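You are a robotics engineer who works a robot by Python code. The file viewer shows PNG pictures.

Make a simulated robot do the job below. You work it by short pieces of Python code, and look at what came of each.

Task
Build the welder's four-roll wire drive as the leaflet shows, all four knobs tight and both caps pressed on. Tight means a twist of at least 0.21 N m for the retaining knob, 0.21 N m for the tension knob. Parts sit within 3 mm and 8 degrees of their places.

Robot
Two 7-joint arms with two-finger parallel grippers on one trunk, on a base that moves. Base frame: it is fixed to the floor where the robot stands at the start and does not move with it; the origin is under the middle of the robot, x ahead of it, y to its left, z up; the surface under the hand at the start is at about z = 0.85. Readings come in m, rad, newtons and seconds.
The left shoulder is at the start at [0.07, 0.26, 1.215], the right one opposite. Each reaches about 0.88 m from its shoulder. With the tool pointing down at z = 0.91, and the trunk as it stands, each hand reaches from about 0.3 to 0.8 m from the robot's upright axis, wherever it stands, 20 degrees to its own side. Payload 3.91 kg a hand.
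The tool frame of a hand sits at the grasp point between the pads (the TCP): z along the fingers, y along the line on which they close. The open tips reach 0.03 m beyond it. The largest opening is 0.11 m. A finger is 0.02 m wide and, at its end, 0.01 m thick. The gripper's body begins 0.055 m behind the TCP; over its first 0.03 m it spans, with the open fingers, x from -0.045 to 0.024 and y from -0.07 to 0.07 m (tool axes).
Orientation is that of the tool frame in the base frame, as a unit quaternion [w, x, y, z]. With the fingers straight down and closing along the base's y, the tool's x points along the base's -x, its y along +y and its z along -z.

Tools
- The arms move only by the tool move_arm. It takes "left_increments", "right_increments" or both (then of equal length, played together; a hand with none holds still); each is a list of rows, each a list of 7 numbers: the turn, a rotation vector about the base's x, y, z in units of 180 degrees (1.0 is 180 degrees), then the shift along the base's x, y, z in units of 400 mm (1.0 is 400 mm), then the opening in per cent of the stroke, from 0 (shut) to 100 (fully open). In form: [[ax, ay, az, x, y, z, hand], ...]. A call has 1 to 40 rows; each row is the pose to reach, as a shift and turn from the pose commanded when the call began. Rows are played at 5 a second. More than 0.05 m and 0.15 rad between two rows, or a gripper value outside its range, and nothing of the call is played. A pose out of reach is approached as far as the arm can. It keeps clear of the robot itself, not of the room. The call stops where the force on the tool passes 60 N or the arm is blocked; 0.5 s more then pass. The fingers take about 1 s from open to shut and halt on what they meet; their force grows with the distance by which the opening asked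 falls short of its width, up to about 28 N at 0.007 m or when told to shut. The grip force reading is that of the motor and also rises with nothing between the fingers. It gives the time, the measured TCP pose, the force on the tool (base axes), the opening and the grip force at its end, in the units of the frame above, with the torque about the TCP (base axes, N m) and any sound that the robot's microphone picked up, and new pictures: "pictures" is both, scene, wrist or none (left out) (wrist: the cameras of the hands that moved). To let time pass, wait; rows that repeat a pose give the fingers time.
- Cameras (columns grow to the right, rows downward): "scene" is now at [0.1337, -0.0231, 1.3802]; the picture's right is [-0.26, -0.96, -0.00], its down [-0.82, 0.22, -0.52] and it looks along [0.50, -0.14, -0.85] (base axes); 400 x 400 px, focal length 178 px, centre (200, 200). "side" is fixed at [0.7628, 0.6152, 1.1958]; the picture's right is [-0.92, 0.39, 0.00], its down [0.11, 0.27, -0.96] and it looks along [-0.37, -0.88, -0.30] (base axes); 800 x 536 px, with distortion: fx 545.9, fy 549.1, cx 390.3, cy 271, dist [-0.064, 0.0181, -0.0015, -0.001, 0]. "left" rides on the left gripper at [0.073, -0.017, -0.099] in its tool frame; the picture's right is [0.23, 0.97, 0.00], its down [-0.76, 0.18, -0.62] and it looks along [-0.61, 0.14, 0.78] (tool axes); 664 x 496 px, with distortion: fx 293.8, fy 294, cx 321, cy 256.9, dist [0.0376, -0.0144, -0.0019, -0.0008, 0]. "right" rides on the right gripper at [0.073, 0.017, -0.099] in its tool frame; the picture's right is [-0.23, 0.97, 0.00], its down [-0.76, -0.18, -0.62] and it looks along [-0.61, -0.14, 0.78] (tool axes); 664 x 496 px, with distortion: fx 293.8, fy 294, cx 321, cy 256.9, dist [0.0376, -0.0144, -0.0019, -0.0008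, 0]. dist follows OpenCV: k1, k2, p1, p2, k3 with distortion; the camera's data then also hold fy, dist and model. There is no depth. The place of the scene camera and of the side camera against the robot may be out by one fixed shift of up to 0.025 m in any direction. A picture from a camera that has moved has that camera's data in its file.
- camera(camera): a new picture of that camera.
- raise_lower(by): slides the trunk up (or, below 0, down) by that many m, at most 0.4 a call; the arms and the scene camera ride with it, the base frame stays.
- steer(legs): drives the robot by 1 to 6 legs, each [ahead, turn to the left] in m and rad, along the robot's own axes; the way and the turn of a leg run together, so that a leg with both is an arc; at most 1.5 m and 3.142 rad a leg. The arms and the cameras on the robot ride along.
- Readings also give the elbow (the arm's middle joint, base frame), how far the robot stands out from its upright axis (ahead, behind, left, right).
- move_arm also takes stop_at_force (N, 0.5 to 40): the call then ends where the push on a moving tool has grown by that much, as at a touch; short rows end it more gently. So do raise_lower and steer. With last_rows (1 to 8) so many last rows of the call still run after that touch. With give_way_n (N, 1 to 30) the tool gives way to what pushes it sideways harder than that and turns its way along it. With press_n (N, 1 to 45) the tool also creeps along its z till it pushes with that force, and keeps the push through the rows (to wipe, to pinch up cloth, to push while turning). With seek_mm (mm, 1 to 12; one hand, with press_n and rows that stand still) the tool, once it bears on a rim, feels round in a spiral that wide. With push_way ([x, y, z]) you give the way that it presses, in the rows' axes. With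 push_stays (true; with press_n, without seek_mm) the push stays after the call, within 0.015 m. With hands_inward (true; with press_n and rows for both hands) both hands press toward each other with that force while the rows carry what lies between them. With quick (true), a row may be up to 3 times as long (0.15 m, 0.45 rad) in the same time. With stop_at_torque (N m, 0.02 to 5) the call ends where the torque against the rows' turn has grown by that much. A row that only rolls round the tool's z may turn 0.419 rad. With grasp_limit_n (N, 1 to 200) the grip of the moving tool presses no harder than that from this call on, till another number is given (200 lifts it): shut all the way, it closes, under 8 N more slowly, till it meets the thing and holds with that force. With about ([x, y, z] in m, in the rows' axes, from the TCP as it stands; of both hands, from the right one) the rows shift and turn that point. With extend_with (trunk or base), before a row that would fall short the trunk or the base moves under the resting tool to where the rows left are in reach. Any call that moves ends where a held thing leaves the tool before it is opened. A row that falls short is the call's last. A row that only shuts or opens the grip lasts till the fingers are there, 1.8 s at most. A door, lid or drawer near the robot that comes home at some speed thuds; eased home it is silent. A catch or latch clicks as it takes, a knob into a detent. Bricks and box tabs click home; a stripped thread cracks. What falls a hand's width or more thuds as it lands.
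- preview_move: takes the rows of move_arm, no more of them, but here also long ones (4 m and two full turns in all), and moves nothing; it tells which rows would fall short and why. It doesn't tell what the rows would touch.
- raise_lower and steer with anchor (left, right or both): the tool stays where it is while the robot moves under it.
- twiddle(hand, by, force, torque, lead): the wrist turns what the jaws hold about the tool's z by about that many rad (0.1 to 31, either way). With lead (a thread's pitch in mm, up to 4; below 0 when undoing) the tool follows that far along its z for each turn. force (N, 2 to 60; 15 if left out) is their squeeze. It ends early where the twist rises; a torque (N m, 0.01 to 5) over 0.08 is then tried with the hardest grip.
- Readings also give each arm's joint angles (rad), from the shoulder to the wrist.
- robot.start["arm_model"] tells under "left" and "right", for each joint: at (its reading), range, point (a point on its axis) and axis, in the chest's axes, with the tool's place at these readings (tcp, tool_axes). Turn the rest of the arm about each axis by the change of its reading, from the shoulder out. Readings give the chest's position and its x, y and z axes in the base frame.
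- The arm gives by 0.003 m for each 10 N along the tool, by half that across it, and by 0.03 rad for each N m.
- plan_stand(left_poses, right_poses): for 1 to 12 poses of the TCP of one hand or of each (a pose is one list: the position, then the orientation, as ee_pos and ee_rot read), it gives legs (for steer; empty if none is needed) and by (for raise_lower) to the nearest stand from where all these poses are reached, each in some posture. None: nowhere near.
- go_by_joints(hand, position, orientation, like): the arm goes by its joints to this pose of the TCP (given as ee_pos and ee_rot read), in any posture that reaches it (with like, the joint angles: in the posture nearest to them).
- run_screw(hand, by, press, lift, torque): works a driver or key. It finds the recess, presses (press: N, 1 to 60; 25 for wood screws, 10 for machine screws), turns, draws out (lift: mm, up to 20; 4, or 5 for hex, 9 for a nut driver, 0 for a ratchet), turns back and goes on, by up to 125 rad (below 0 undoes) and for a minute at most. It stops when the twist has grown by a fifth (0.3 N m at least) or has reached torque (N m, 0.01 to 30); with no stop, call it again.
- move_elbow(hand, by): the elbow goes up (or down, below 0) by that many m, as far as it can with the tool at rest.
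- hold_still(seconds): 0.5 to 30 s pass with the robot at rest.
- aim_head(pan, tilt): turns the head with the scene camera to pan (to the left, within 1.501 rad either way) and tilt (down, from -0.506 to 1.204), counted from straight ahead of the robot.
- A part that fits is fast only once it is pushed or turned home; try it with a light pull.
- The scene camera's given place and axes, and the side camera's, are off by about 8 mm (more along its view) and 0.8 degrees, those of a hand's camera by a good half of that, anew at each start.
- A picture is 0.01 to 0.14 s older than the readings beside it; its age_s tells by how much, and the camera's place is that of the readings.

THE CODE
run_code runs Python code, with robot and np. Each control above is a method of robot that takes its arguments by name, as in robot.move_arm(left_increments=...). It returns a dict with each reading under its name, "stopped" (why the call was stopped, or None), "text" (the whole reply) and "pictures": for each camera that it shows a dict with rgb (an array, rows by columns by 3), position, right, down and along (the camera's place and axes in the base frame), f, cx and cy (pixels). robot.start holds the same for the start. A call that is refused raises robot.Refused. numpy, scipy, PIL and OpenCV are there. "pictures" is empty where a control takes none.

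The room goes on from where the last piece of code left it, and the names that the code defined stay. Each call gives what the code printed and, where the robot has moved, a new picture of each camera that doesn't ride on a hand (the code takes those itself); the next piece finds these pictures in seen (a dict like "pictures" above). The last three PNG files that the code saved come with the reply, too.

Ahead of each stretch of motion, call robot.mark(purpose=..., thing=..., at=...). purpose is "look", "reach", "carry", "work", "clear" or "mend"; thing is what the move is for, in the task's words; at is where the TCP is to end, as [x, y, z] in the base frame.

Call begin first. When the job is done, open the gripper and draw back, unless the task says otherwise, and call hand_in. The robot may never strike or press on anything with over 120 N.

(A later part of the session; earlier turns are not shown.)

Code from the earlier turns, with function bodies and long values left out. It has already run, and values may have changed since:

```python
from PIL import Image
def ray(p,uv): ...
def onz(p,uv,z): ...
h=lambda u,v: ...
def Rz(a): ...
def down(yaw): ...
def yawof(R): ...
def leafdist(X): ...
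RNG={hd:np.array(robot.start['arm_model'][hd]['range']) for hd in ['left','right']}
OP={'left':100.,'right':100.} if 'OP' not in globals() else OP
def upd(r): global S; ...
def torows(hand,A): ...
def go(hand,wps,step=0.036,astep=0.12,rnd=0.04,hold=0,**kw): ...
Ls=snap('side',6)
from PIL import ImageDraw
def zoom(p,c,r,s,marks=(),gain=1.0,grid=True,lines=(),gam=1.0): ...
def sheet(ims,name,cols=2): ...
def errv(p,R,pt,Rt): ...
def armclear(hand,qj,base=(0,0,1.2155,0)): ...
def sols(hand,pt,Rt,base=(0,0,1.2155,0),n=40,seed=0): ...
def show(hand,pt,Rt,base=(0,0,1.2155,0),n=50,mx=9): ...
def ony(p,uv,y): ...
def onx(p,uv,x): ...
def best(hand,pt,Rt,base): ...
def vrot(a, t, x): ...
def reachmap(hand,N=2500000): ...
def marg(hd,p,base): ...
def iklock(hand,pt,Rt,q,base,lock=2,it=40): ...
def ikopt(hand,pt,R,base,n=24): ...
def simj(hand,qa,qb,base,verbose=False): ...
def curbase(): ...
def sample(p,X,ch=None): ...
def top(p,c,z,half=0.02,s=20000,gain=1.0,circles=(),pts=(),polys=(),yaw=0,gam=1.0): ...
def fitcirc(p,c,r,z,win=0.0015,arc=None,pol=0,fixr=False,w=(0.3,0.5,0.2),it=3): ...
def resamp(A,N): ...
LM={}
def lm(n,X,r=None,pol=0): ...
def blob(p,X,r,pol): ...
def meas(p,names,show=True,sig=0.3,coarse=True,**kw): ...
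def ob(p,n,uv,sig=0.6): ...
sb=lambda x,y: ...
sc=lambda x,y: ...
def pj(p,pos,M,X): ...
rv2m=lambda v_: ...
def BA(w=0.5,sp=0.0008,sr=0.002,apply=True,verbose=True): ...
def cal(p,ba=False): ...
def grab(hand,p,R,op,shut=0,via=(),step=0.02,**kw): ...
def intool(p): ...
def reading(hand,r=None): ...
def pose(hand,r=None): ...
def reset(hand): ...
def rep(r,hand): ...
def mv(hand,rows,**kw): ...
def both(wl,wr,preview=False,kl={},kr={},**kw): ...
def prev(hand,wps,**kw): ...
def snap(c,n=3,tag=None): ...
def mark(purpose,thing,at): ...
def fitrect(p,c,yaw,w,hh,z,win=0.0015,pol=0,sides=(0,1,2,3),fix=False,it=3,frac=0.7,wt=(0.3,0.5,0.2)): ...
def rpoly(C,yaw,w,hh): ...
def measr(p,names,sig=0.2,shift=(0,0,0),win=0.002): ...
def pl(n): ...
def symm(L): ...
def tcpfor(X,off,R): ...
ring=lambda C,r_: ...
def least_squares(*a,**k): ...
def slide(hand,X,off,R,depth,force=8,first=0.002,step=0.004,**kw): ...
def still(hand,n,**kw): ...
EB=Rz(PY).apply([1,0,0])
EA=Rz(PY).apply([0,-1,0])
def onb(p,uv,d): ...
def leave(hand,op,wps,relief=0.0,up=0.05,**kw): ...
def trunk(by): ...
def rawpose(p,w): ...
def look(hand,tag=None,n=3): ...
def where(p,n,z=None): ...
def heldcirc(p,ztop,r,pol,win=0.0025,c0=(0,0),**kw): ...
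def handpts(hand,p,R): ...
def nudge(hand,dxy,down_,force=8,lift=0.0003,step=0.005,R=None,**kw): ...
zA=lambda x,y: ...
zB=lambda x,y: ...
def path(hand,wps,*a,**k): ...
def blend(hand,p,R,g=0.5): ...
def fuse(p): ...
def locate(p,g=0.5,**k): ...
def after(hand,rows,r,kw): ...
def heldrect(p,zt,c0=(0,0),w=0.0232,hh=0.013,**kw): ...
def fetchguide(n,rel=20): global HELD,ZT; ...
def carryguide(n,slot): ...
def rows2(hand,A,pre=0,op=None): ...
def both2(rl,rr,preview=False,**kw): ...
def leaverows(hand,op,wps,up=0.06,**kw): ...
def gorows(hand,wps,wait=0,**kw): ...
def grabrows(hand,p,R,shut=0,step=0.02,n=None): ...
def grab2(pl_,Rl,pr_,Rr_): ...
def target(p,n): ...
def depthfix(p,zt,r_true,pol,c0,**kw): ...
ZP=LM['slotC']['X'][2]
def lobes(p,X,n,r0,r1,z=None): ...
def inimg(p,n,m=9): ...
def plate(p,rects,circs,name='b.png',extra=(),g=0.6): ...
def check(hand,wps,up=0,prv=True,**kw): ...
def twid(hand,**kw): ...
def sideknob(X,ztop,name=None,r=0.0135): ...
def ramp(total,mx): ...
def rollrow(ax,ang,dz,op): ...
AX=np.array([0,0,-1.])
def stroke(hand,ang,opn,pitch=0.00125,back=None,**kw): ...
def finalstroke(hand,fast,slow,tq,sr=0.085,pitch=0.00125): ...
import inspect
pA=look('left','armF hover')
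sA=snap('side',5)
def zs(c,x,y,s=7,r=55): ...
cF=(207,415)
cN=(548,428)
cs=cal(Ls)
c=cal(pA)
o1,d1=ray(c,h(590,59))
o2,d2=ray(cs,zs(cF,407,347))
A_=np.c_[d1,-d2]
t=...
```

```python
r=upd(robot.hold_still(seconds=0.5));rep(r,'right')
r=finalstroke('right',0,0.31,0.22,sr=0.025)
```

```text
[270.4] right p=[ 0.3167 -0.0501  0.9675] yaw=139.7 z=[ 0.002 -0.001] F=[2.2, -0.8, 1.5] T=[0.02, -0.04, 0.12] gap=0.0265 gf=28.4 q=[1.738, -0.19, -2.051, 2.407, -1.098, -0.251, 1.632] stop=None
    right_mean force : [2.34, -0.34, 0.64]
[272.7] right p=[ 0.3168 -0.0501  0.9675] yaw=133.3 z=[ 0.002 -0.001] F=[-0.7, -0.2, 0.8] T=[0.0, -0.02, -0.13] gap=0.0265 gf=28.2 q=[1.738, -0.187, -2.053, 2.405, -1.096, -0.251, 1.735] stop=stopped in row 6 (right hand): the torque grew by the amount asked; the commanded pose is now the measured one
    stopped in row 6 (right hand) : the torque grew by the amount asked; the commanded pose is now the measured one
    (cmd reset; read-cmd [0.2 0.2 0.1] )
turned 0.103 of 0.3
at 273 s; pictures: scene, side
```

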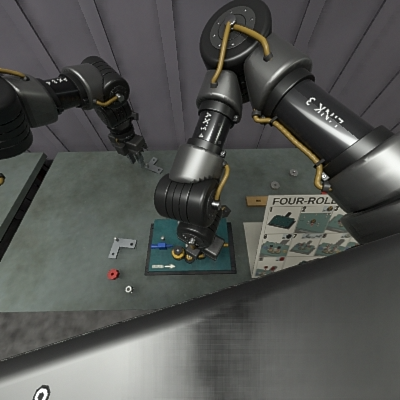

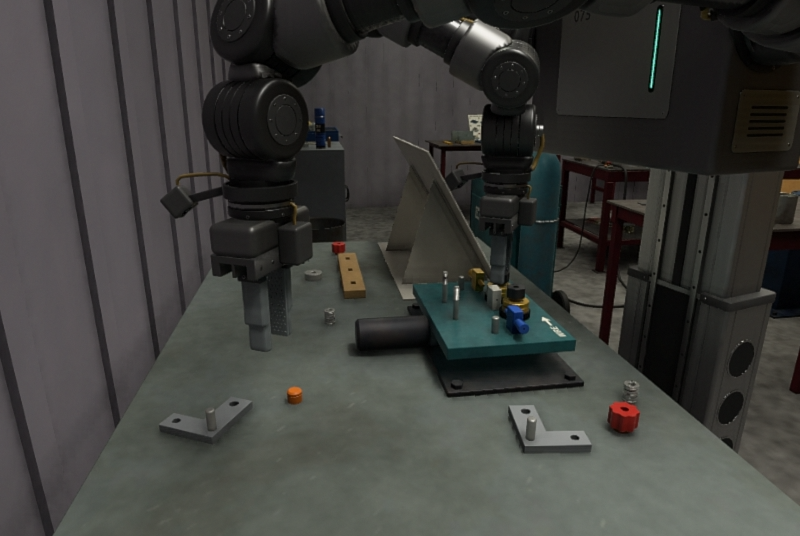

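```python
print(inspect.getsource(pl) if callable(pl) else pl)
pinF=np.array([0.758,0.0701,0.8823]);pinN=np.array([0.4495,0.2177,0.8823])
SC=LM['slotC']['X']
def PP(a,b,z): return np.r_[(SC+EA*a/1000+EB*b/1000)[:2],z]
print(PP(34,19,0.9),PP(-34,19,0.9),PP(34,67,0.9),PP(87,27,0.9))
TL_=dict(F=(*pinF[:2],0.8895),Fup=(*pinF[:2],0.94),N=(*pinN[:2],0.8895),Nup=(*pinN[:2],0.98),pR=PP(34,19,0.943),pRu=PP(34,19,1.0),pL=PP(-34,19,0.943),pLu=PP(-34,19,1.0),cap1=(0.657,0.03,0.882),sL=(0.28,0.19,0.885),sLu=(0.28,0.19,0.94),rL=(0.3365,0.234,0.887),rLu=(0.3365,0.234,0.95),stL=PP(-34,67,1.01))
TR_=dict(p1=(0.5124,-0.4279,0.882),p2=(0.5503,-0.5369,0.882),pR=PP(34,19,0.943),pRu=PP(34,19,1.0),pL=PP(-34,19,0.943),pLu=PP(-34,19,1.0),cap2=(0.631,-0.218,0.882),sR=(0.548,-0.19,0.885),rR=(0.4086,-0.587,0.887),stR=PP(34,67,1.01))
print('            ',' '.join(f'{k:>5}' for k in TL_),'|',' '.join(f'{k:>5}' for k in TR_))
for b in [(0.056,0,1.2975,0),(0.11,0,1.2975,0),(0.125,0,1.2975,0),(0.14,0,1.2975,0),(0.125,0,1.34,0),(0.14,0,1.36,0),(0.056,0,1.2975,-0.2),(0.056,0,1.2975,-0.3),(0.09,0,1.2975,-0.12),(0.056,0,1.38,0),(0.056,0,1.42,0),(0.056,0,1.2975,0.3),(0.056,0,1.36,0.15),(0.0,0,1.36,0)]:
    print(b,'\n            ',' '.join(f'{marg("left",p_,np.array(b)):5.2f}' for p_ in TL_.values()),'|',' '.join(f'{marg("right",p_,np.array(b)):5.2f}' for p_ in TR_.values()))
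```

```text
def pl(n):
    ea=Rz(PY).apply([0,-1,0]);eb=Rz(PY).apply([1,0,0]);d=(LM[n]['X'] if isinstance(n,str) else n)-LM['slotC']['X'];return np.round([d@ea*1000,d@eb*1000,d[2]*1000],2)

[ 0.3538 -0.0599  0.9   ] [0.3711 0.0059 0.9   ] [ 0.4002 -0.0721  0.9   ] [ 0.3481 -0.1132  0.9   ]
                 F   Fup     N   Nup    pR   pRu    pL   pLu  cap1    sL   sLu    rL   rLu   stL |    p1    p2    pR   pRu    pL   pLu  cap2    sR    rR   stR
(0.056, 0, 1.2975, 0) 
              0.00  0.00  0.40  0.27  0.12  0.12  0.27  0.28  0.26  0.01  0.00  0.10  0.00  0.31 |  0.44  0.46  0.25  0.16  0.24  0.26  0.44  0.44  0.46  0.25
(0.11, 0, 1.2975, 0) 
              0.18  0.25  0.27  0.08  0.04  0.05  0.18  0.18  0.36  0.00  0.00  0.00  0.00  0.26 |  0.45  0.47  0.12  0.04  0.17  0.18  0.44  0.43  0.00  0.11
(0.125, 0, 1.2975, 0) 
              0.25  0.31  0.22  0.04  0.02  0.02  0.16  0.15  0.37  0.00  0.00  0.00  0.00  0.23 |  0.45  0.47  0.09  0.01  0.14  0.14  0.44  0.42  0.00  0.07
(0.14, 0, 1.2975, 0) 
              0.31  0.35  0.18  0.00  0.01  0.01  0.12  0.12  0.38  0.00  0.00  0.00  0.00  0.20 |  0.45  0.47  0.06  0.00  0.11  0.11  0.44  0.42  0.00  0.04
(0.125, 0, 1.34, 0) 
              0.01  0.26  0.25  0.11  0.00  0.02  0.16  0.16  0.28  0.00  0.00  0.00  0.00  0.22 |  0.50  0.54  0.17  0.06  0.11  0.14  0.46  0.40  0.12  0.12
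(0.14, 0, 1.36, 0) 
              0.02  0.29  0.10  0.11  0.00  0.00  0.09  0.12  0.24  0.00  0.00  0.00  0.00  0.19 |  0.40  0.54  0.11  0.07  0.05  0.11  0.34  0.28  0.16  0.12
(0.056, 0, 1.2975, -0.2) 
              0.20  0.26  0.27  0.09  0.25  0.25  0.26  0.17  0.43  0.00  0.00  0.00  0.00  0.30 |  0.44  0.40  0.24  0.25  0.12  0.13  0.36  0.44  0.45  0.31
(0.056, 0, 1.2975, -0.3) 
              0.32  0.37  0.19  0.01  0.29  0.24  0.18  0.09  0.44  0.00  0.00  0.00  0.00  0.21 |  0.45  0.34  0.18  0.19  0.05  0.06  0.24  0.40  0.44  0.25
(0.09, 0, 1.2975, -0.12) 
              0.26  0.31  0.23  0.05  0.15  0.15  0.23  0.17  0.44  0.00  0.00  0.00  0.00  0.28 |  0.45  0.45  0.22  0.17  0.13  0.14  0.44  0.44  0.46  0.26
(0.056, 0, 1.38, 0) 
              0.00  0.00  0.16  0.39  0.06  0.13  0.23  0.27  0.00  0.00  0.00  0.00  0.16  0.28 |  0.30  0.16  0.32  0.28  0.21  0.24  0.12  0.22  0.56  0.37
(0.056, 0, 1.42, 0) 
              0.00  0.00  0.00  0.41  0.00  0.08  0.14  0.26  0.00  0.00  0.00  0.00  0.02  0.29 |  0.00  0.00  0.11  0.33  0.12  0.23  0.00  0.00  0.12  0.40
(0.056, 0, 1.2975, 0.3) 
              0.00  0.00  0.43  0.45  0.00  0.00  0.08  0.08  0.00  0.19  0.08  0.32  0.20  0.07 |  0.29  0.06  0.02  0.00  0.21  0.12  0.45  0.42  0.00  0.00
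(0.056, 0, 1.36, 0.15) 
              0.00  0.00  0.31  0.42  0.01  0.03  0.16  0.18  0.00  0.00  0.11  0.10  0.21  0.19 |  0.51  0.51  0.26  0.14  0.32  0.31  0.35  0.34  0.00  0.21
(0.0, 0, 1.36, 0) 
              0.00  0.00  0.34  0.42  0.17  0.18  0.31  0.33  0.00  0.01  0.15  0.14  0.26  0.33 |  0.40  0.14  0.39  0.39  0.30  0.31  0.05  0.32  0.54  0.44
at 273 s; pictures: none, as the robot has not moved
```

```python
B2=np.array([0.056,0,1.2975,-0.2])
for nm,hd,p_,yw in[('F','left',TL_['F'],138),('pR','left',TL_['pR'],165),('N','left',TL_['N'],339),('N','left',TL_['N'],320),('Nup','left',(*pinN[:2],0.94),339),('pL','left',TL_['pL'],165),('cap1','left',TL_['cap1'],165),('p1','right',TR_['p1'],165),('p2','right',TR_['p2'],165),('pR','right',TR_['pR'],165),('pL','right',TR_['pL'],165),('pLu','right',TR_['pLu'],165)]:
    q_=ikopt(hd,p_,down(yw),B2);print(nm,hd,yw,None if q_ is None else (q_.round(2),round(armclear(hd,q_,B2),3)))
print(RNG['left'])
def rot_about(p_,ang,c=(0.056,0,0)): return Rz(np.degrees(ang)).apply(np.array(p_)-c)+c
H1=np.array([0.5124,-0.4279,0.93]);H1pre=rot_about(H1,0.2);print(H1pre)
wr=[(np.array([0.47,-0.11,1.02]),down(150),None),(np.r_[H1pre[:2]+[-0.01,0.06],0.98],down(170),50),(H1pre,down(176.5),50)]
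print(check('right',wr,up=0.05,rnd=0.05))
for a in np.linspace(0,-0.2,5):
    b=np.array([0.056,0,1.2975,a]);p_=rot_about(H1pre,a);R=down(176.5+np.degrees(a));q_=ikopt('right',p_,R,b);print(round(a,2),round(leafdist(handpts('right',p_,R)).min(),3),round(armclear('right',q_,b),3))
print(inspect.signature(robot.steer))
```

```text
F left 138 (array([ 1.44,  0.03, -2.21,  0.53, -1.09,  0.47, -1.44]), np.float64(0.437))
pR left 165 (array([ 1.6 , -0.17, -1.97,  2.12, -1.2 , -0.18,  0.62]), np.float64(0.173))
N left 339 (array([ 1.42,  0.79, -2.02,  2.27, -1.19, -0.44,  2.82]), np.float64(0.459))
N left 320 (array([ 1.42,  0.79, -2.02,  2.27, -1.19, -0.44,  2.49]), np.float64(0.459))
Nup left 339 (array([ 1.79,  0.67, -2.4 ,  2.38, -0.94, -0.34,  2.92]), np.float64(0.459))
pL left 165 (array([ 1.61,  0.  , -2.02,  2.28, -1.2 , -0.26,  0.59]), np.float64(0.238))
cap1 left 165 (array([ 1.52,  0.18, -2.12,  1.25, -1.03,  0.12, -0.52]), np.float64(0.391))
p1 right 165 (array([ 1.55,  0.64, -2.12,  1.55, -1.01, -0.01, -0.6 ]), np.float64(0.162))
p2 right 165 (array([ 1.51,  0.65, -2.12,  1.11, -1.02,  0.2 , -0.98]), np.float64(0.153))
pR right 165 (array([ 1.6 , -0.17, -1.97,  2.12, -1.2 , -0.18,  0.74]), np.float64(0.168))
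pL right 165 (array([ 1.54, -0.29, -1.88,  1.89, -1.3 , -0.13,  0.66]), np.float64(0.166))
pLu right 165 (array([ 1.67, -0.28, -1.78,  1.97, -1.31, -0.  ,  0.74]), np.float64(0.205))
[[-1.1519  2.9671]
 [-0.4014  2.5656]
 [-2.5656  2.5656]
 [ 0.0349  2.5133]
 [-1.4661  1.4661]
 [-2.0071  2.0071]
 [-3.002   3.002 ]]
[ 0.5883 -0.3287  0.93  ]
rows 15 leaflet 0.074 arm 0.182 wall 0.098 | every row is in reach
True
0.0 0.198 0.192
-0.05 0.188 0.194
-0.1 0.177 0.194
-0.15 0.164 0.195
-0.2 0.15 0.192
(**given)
at 273 s; pictures: scene, side
```

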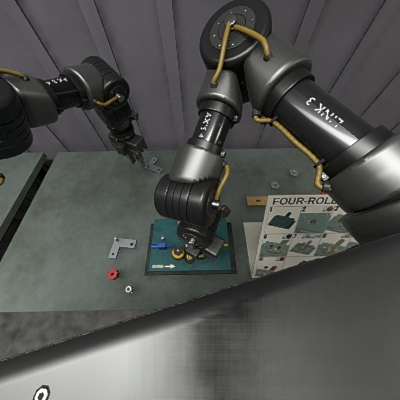

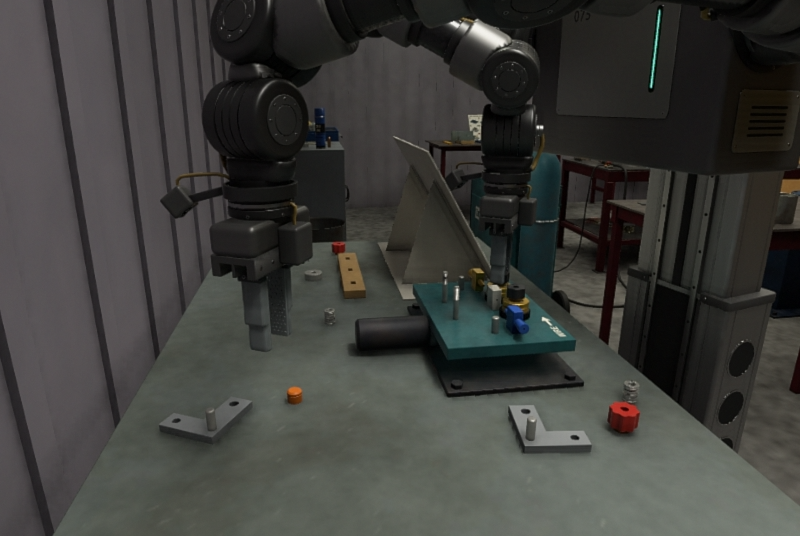

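```python
H1=np.array([0.5124,-0.4279,0.935]);H1pre=rot_about(H1,0.2)
wr=[(np.array([0.47,-0.11,1.02]),down(150),None),(np.r_[H1pre[:2]+[-0.01,0.06],0.98],down(170),52),(H1pre,down(176.5),52)]
mark('clear','right retaining knob',H1pre)
r=leave('right',36,wr,up=0.05,rnd=0.04)
mark('reach','right pressure arm',pose('left')[0])
r=upd(robot.steer(legs=[[0.0,-0.2]],anchor='left'));print(r['text']);reset('left');reset('right')
```

```text
[277.0] right p=[ 0.589  -0.3289  0.9341] yaw=177.0 z=[0.    0.002] F=[0.0, -0.7, 0.6] T=[-0.01, 0.03, 0.02] gap=0.0517 gf=0.1 q=[1.721, 0.651, -2.211, 1.655, -1.014, 0.075, -0.529] stop=None
    read-cmd [ 0.7 -0.2 -0.9] [ 2.  -0.1  9.1]
clock: 279.7
left_ee_pos: [0.6895, 0.0917, 0.9898]
left_ee_rot: [0.0, 0.937, -0.349, 0.0]
left_contact_force: [-1.4, 0.1, 0.3]
left_wrist_torque: [0.01, 0.02, 0.03]
left_finger_gap: 0.03
left_finger_force: 0.0
left_joint angles: [1.665, 0.365, -1.922, 1.33, -1.281, 0.159, -1.115]
left_elbow: [0.5529, 0.2772, 1.3131]
right_ee_pos: [0.5127, -0.4289, 0.9359]
right_ee_rot: [0.0, 0.992, -0.126, 0.0]
right_contact_force: [0.0, -0.7, -0.4]
right_wrist_torque: [0.0, 0.01, 0.0]
right_finger_gap: 0.0517
right_finger_force: 0.1
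right_joint angles: [1.717, 0.653, -2.201, 1.656, -1.021, 0.072, -0.531]
right_elbow: [0.3411, -0.5361, 1.3187]
trunk travel left (down, up): [-0.803, 0.137]
robot x, y, heading: [0.0554, 0.0011, -0.201]
stands out: [0.7, 0.284, 0.448, 0.554]
chest position: [0.0571, 0.0002, 1.2934]
chest axes: [[0.9806, -0.196, -0.0002], [0.196, 0.9806, 0.0003], [0.0002, -0.0003, 1.0]]
head pan, tilt: [-0.267, 1.025]
at 280 s; pictures: scene, side
```

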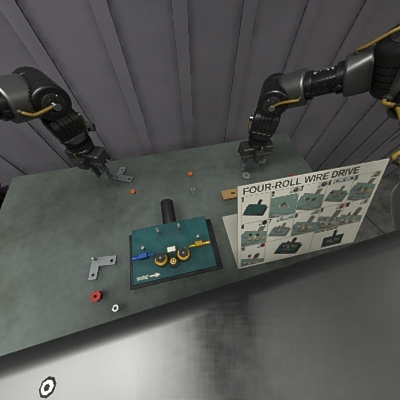

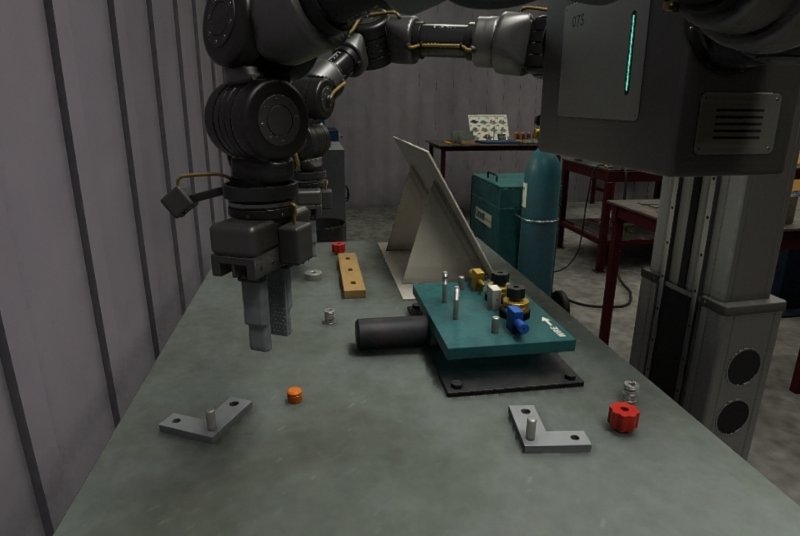

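```python
RF=down(138.1);HF=np.r_[pinF[:2],0.922]
wl=[(HF+[-0.004,0.001,0.02],RF,None),(HF,RF,None)]
if check('left',wl,rnd=0.02):
    mark('reach','right pressure arm',np.r_[pinF[:2],0.8895])
    r=go('left',wl,rnd=0.02)
    pF=look('left','armF low hover')
    Image.fromarray(pF['rgb']).resize((1328,992),Image.BICUBIC).save('a.png')
    lm('pinF',pinF,0.0034,1);LM['armFp']['r']=0.0055;LM['armFs']['r']=0.0045
    ims=meas(pF,['armFp','armFs','cap1'],coarse=False)+meas(pF,['pinF'],coarse=False);sheet(ims,'b.png',4)
    for n in['armFp','armFs','pinF','cap1']: print(n,target(pF,n))
```

```text
rows 5 leaflet 0.394 arm 0.457 wall 0.034 | every row is in reach
[281.2] left p=[0.7582 0.071  0.9213] yaw=138.2 z=[ 0.002 -0.005] F=[0.5, 0.0, -0.8] T=[-0.02, -0.01, -0.03] gap=0.03 gf=0.1 q=[1.522, 0.08, -2.175, 0.665, -1.119, 0.435, -1.401] stop=None
    read-cmd [ 0.2  0.9 -0.7] [-5.2 -2.3  1.1]
armFp [0.7293 0.0257 0.8592]
armFs [0.794  0.0391 0.8594]
pinF [0.7577 0.0709 0.8823]
cap1 [0.6568 0.0297 0.8632]
at 281 s; pictures: scene, side, a.png, b.png
```

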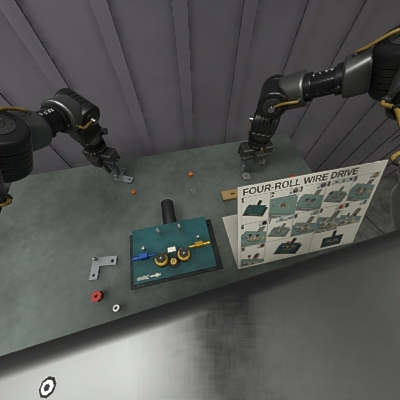

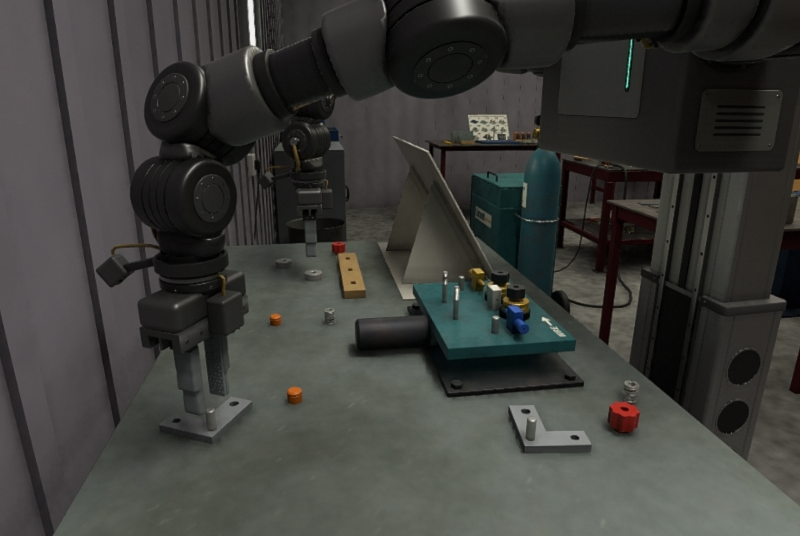

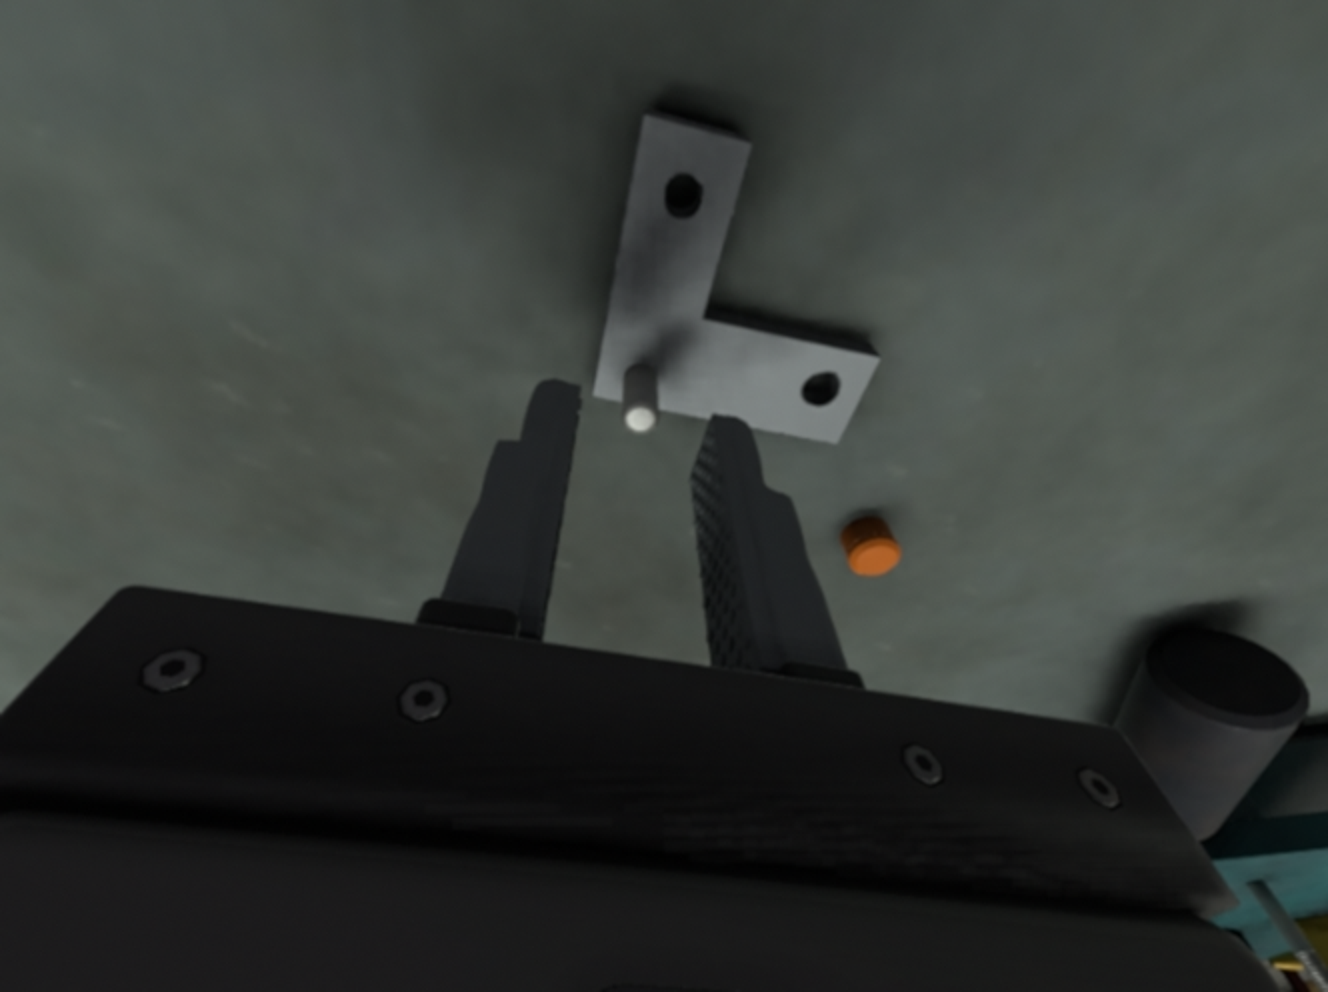

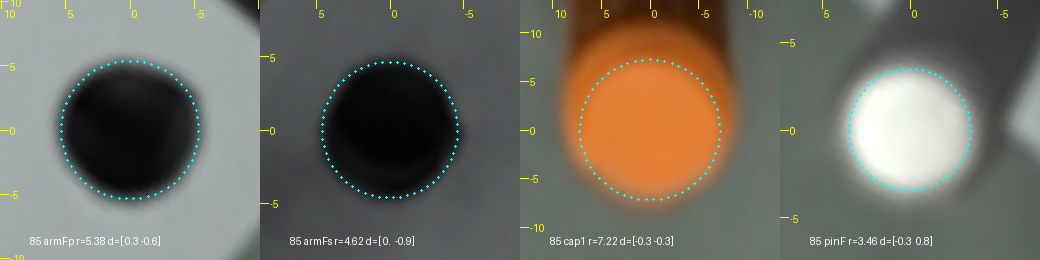

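```python
for n in['armFp','armFs','armNp','armNs']: LM[n]['X'][2]=0.8582
G=target(pF,'pinF');G[2]=0.890
r=grab('left',G,RF,20)
pG=look('left','armF gripped');Image.fromarray(pG['rgb']).resize((1328,992),Image.BICUBIC).save('a.png')
def holes(p,sgn,z=-0.0318,name='b.png',c0=None):
    t=intool(p);out=[];ims=[]
    for k,(c_,r_) in enumerate((((0.048,0),0.0046),((0.0085,-sgn*0.053),0.0055))):
        if c0 is not None: c_=(c0[k][0],-c0[k][1])
        X0=blob(t,np.r_[c_,z],r_,-1);C,rr,e=fitcirc(t,X0,r_,z,pol=-1,win=0.0015);out.append(np.array([C[0],-C[1],-z]))
        I=top(t,C,z,half=0.012,s=12000,gain=1.6,circles=[(C,rr)]);ImageDraw.Draw(I).text((10,270),f'r={rr*1000:.2f}',fill='white');ims.append(I)
    if name: sheet(ims,name,2)
    d=out[1]-out[0];print('stud hole',(out[0]*1000).round(2),'pivot hole',(out[1]*1000).round(2),'dist',round(np.linalg.norm(d)*1000,2),'ang',round(np.degrees(np.arctan2(d[1],d[0])),2))
    return out,ims
HO,_=holes(pG,1)
```

```text
[283.0] left p=[0.757  0.0704 0.8908] yaw=138.1 z=[0.003 0.003] F=[-0.4, 0.9, 0.0] T=[-0.07, 0.01, 0.03] gap=0.0089 gf=27.7 q=[1.456, 0.038, -2.225, 0.572, -1.073, 0.463, -1.41] stop=None
    left_mean force : [0.06, 0.03, -0.07]
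    read-cmd [-0.7 -0.5  0.8] [ 3.  -3.3 -0.8]
stud hole [47.65 -0.71 31.8 ] pivot hole [ 8.35 53.04 31.8 ] dist 66.58 ang 126.18
at 283 s; pictures: scene, side, a.png, b.png
```

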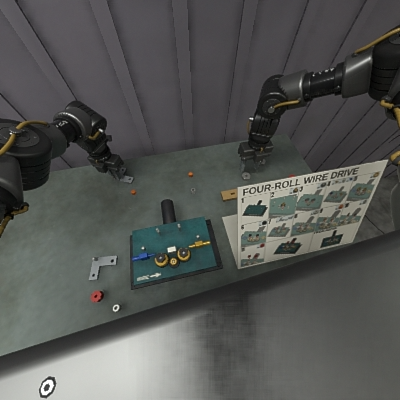

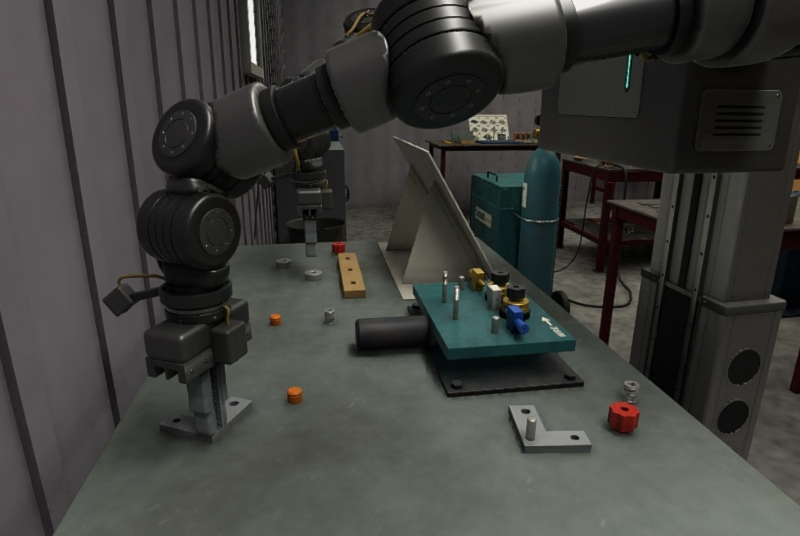

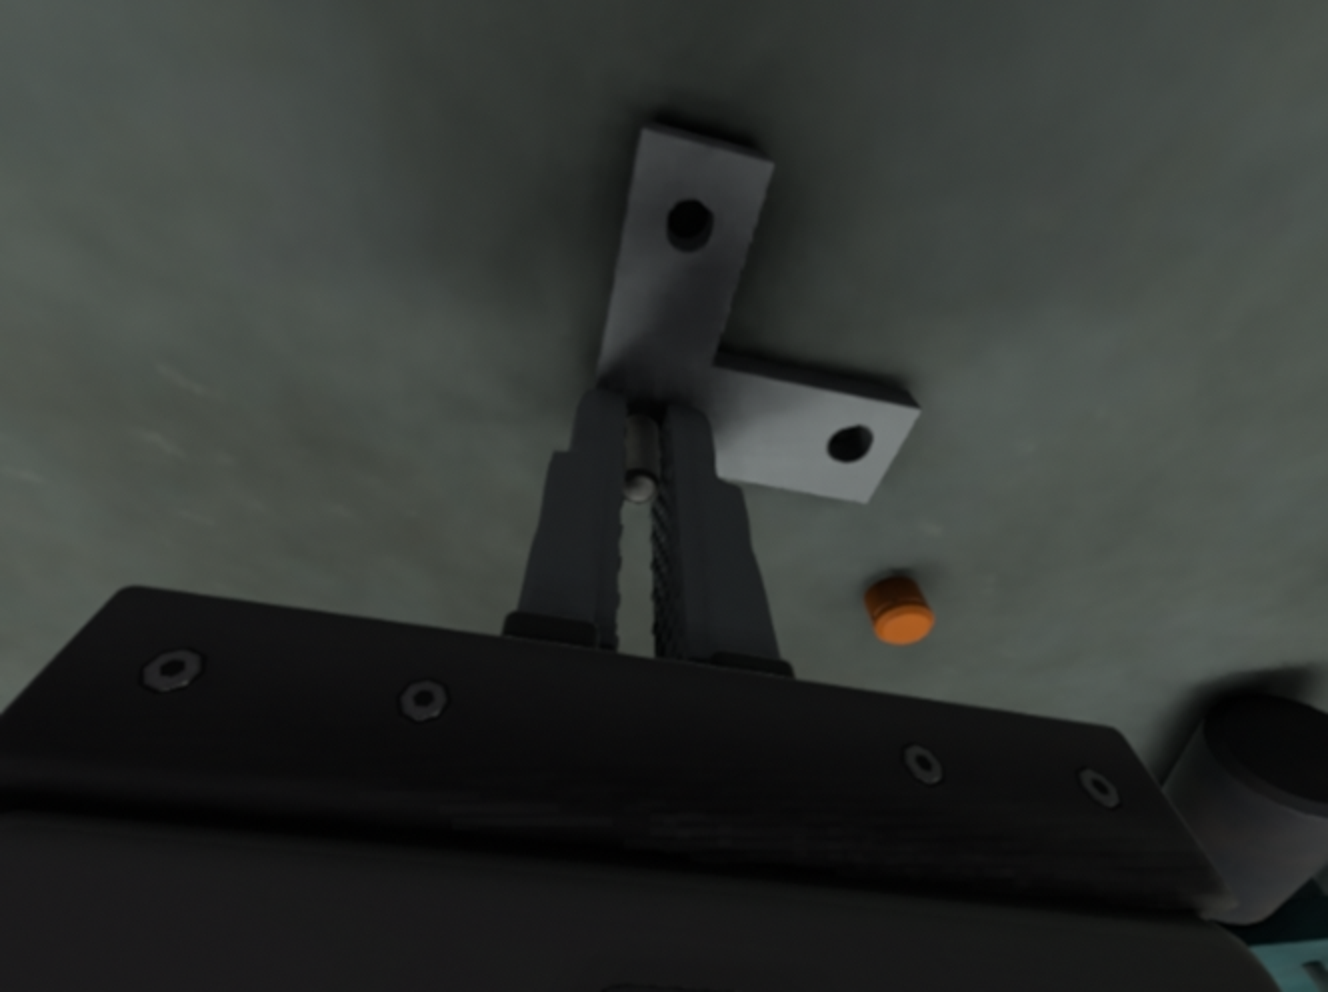

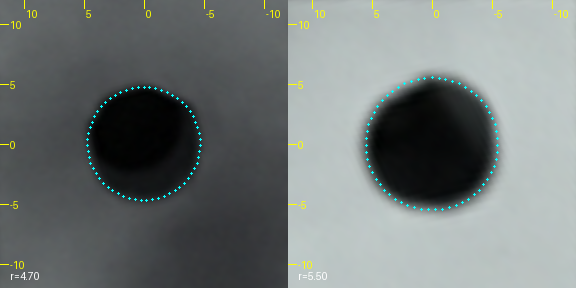

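```python
def armpose(HO,st,pv,w=0.5):
    """TCP xy and yaw that lay both holes on their pins (w: share of the error left at the stud)"""
    d=HO[1]-HO[0];D=LM[pv]['X']-LM[st]['X'];v0=down(0).apply(d)
    yw=np.degrees(np.arctan2(D[1],D[0])-np.arctan2(v0[1],v0[0]))%360;R=down(yw)
    a=LM[st]['X']-R.apply(HO[0]);b=LM[pv]['X']-R.apply(HO[1]);return ((1-w)*a+w*b)[:2],yw
xy,yw=armpose(HO,'studR','pivR');print(xy,yw)
RP=down(yw);HP=np.r_[xy,0.9522+0.040+0.007]
wl=[(G+[0,0,0.04],RF,None),(np.array([0.66,0.04,1.0]),down(146),None),(np.r_[xy+[0.04,0.013],1.015],RP,None),(HP,RP,None)]
if check('left',wl,rnd=0.04):
    mark('carry','right pressure arm',np.r_[xy,ZP+0.04])
    r=go('left',wl,rnd=0.04)
    pH=look('left','armF over stud');Image.fromarray(pH['rgb']).resize((1328,992),Image.BICUBIC).save('a.png')
    HO2,ims=holes(pH,1,c0=HO)
```

```text
[ 0.3544 -0.0599] 164.25613880244688
rows 16 leaflet 0.091 arm 0.188 wall 0.034 | every row is in reach
[286.6] left p=[ 0.354  -0.0611  0.9974] yaw=164.4 z=[-0.003  0.005] F=[-0.9, -0.3, -0.8] T=[0.02, 0.0, 0.0] gap=0.0089 gf=27.8 q=[1.724, -0.145, -1.843, 2.206, -1.244, -0.044, 0.674] stop=None
    read-cmd [-0.4 -1.2 -1.8] [4.5 3.4 2. ]
stud hole [47.85 -0.81 31.8 ] pivot hole [ 8.57 52.89 31.8 ] dist 66.53 ang 126.19
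at 287 s; pictures: scene, side, a.png, b.png
```

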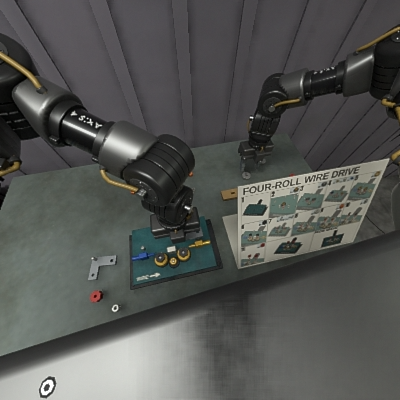

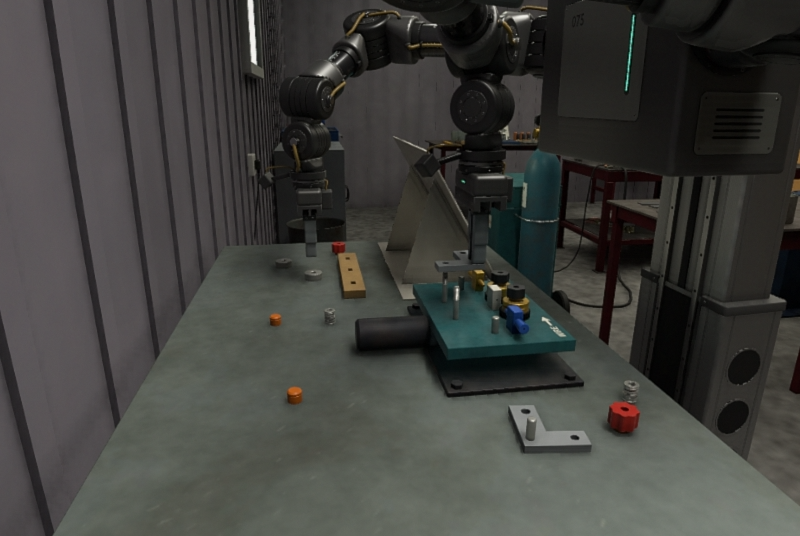

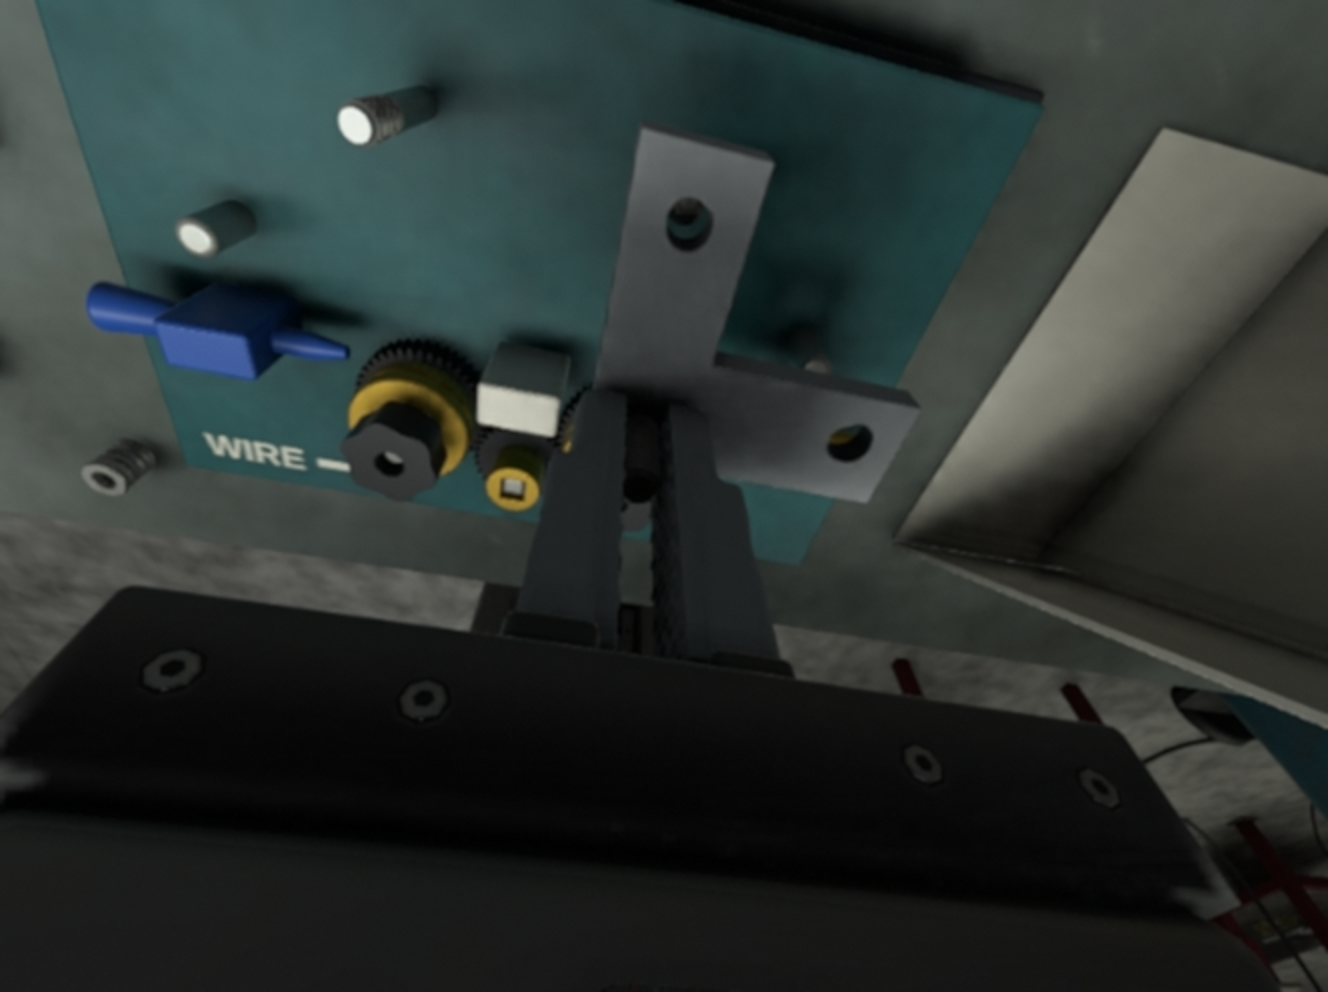

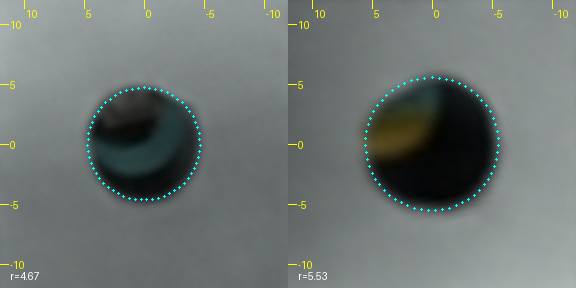

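```python
for n in['knobLset','white','blue','brass','shaft','cFR','cNL','pinion']: print(n,LM[n])
lp,lR=plate(pH,['white','blue'],['studL','pivL','knobLset','springL'],name='b.png',g=0.0)
print(lp,yawof(lR),pose('left')[0])
```

```text
knobLset {'X': array([0.3343, 0.0156, 0.9474]), 'r': 0.0042, 'pol': 0}
white {'X': array([ 0.4388, -0.4098,  0.896 ]), 'r': None, 'pol': 0, 'yaw': np.float64(-14.701763564597883), 'wh': (0.014, 0.023)}
blue {'X': array([ 0.4604, -0.3277,  0.896 ]), 'r': None, 'pol': 0, 'yaw': np.float64(-14.701763564597883), 'wh': (0.014, 0.023)}
brass {'X': array([ 0.4172, -0.4919,  0.896 ]), 'r': None, 'pol': 0, 'yaw': np.float64(-14.701763564597883), 'wh': (0.014, 0.023)}
shaft {'X': array([ 0.3111, -0.0136,  0.9277]), 'r': None, 'pol': 1, 'sd': array([0.0005, 0.0002, 0.0015]), 'yaw': -14.63, 'wh': (0.0056, 0.0056), 'X0': array([ 0.3112, -0.014 ,  0.9269])}
cFR {'X': array([ 0.409 , -0.1685,  0.9038]), 'r': None, 'pol': 0, 'sd': array([0.0003, 0.0005, 0.0008])}
cNL {'X': array([0.3084, 0.1162, 0.904 ]), 'r': None, 'pol': 0, 'sd': array([0.0005, 0.0006, 0.0008])}
pinion {'X': array([ 0.4879, -0.6555,  0.875 ]), 'r': 0.009, 'pol': 1, 'sd': array([0.0004, 0.0004, 0.001 ])}
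located-cmd [-0.12  0.5   0.22  0.05 -0.03  0.35] res {'studL': [-0.0, -0.1], 'pivL': [-0.0, 0.2], 'knobLset': [0.0, -0.0], 'springL': [-0.0, -0.0]}
[ 0.3541 -0.06    0.998 ] 164.28589031111773 [ 0.3543 -0.0602  0.9988]
at 287 s; pictures: b.png
```

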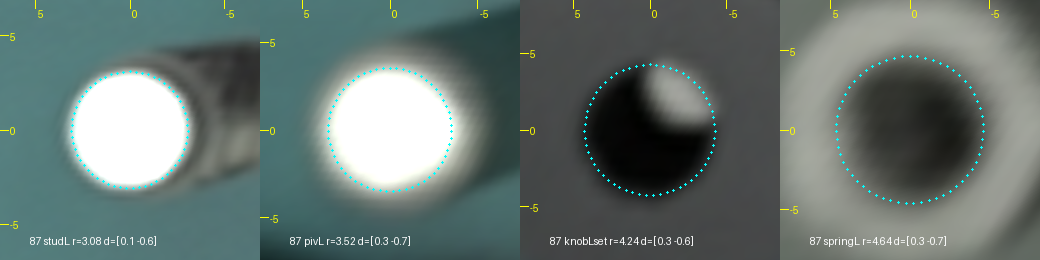

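```python
def armerr(lp,lR,HO,st,pv):
    e=[(lp+lR.apply(HO[k])-LM[n]['X']) for k,n in enumerate((st,pv))];print('off stud',(e[0]*1000).round(2),'off pivot',(e[1]*1000).round(2));return e
e=armerr(lp,lR,HO2,'studR','pivR')
c=cal(pH,True)
I1=top(c,LM['studR']['X'],0.9522,half=0.012,s=25000,gain=3,circles=[(LM['studR']['X'],0.003),(LM['studR']['X']-[0,0,0.001],0.004)])
I2=top(c,LM['pivR']['X'],0.9258,half=0.012,s=25000,gain=2.5,circles=[(LM['pivR']['X'],0.0034),(LM['pivR']['X']-[0,0,0.0016],0.005)])
sheet([I1,I2],'b.png',2)
```

```text
off stud [-0.02  0.13 13.87] off pivot [ 0.    0.13 40.24]
at 287 s; pictures: b.png
```

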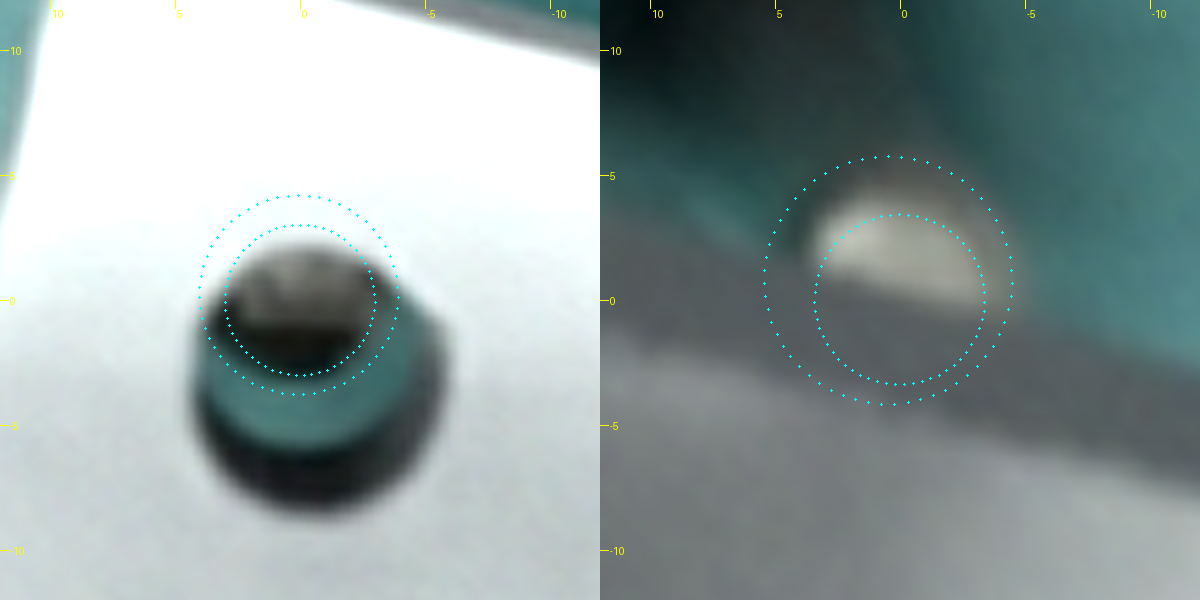

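```python
blend('left',lp,lR,0.6)
xy,yw=armpose(HO2,'studR','pivR');RP=down(yw)
def lower(hand,xy,R,zs_,force,**kw):
    p0,R0=pose(hand);rv=(R*R0.inv()).as_rotvec()
    return mv(hand,torows(hand,[np.r_[xy,z,rv,OP[hand]] for z in zs_]),stop_at_force=force,**kw)
zs_=np.r_[0.9955,0.993,0.9905,np.arange(0.987,0.9405,-0.004)];print(xy,yw,zs_)
r=lower('left',xy,RP,zs_,5)
pI=look('left','armF lowered');Image.fromarray(pI['rgb']).resize((1328,992),Image.BICUBIC).save('a.png')
```

```text
[ 0.3541 -0.06  ] 164.26817315337104 [0.9955 0.993  0.9905 0.987  0.983  0.979  0.975  0.971  0.967  0.963  0.959  0.955  0.951  0.947  0.943 ]
[290.4] left p=[ 0.3542 -0.0596  0.9458] yaw=164.3 z=[-0.001 -0.004] F=[0.1, 0.3, -0.2] T=[0.05, 0.01, 0.0] gap=0.0089 gf=28.3 q=[1.62, -0.161, -1.948, 2.143, -1.215, -0.169, 0.614] stop=stopped in row 15 (left hand): the force on the tool changed by as much as was asked; the commanded pose now lies on the row's line, as far along as the tool got
    stopped in row 15 (left hand) : the force on the tool changed by as much as was asked; the commanded pose now lies on the row's line, as far along as the tool got
    (cmd reset; read-cmd [0.1 0.4 2.8] )
at 290 s; pictures: scene, side, a.png
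```

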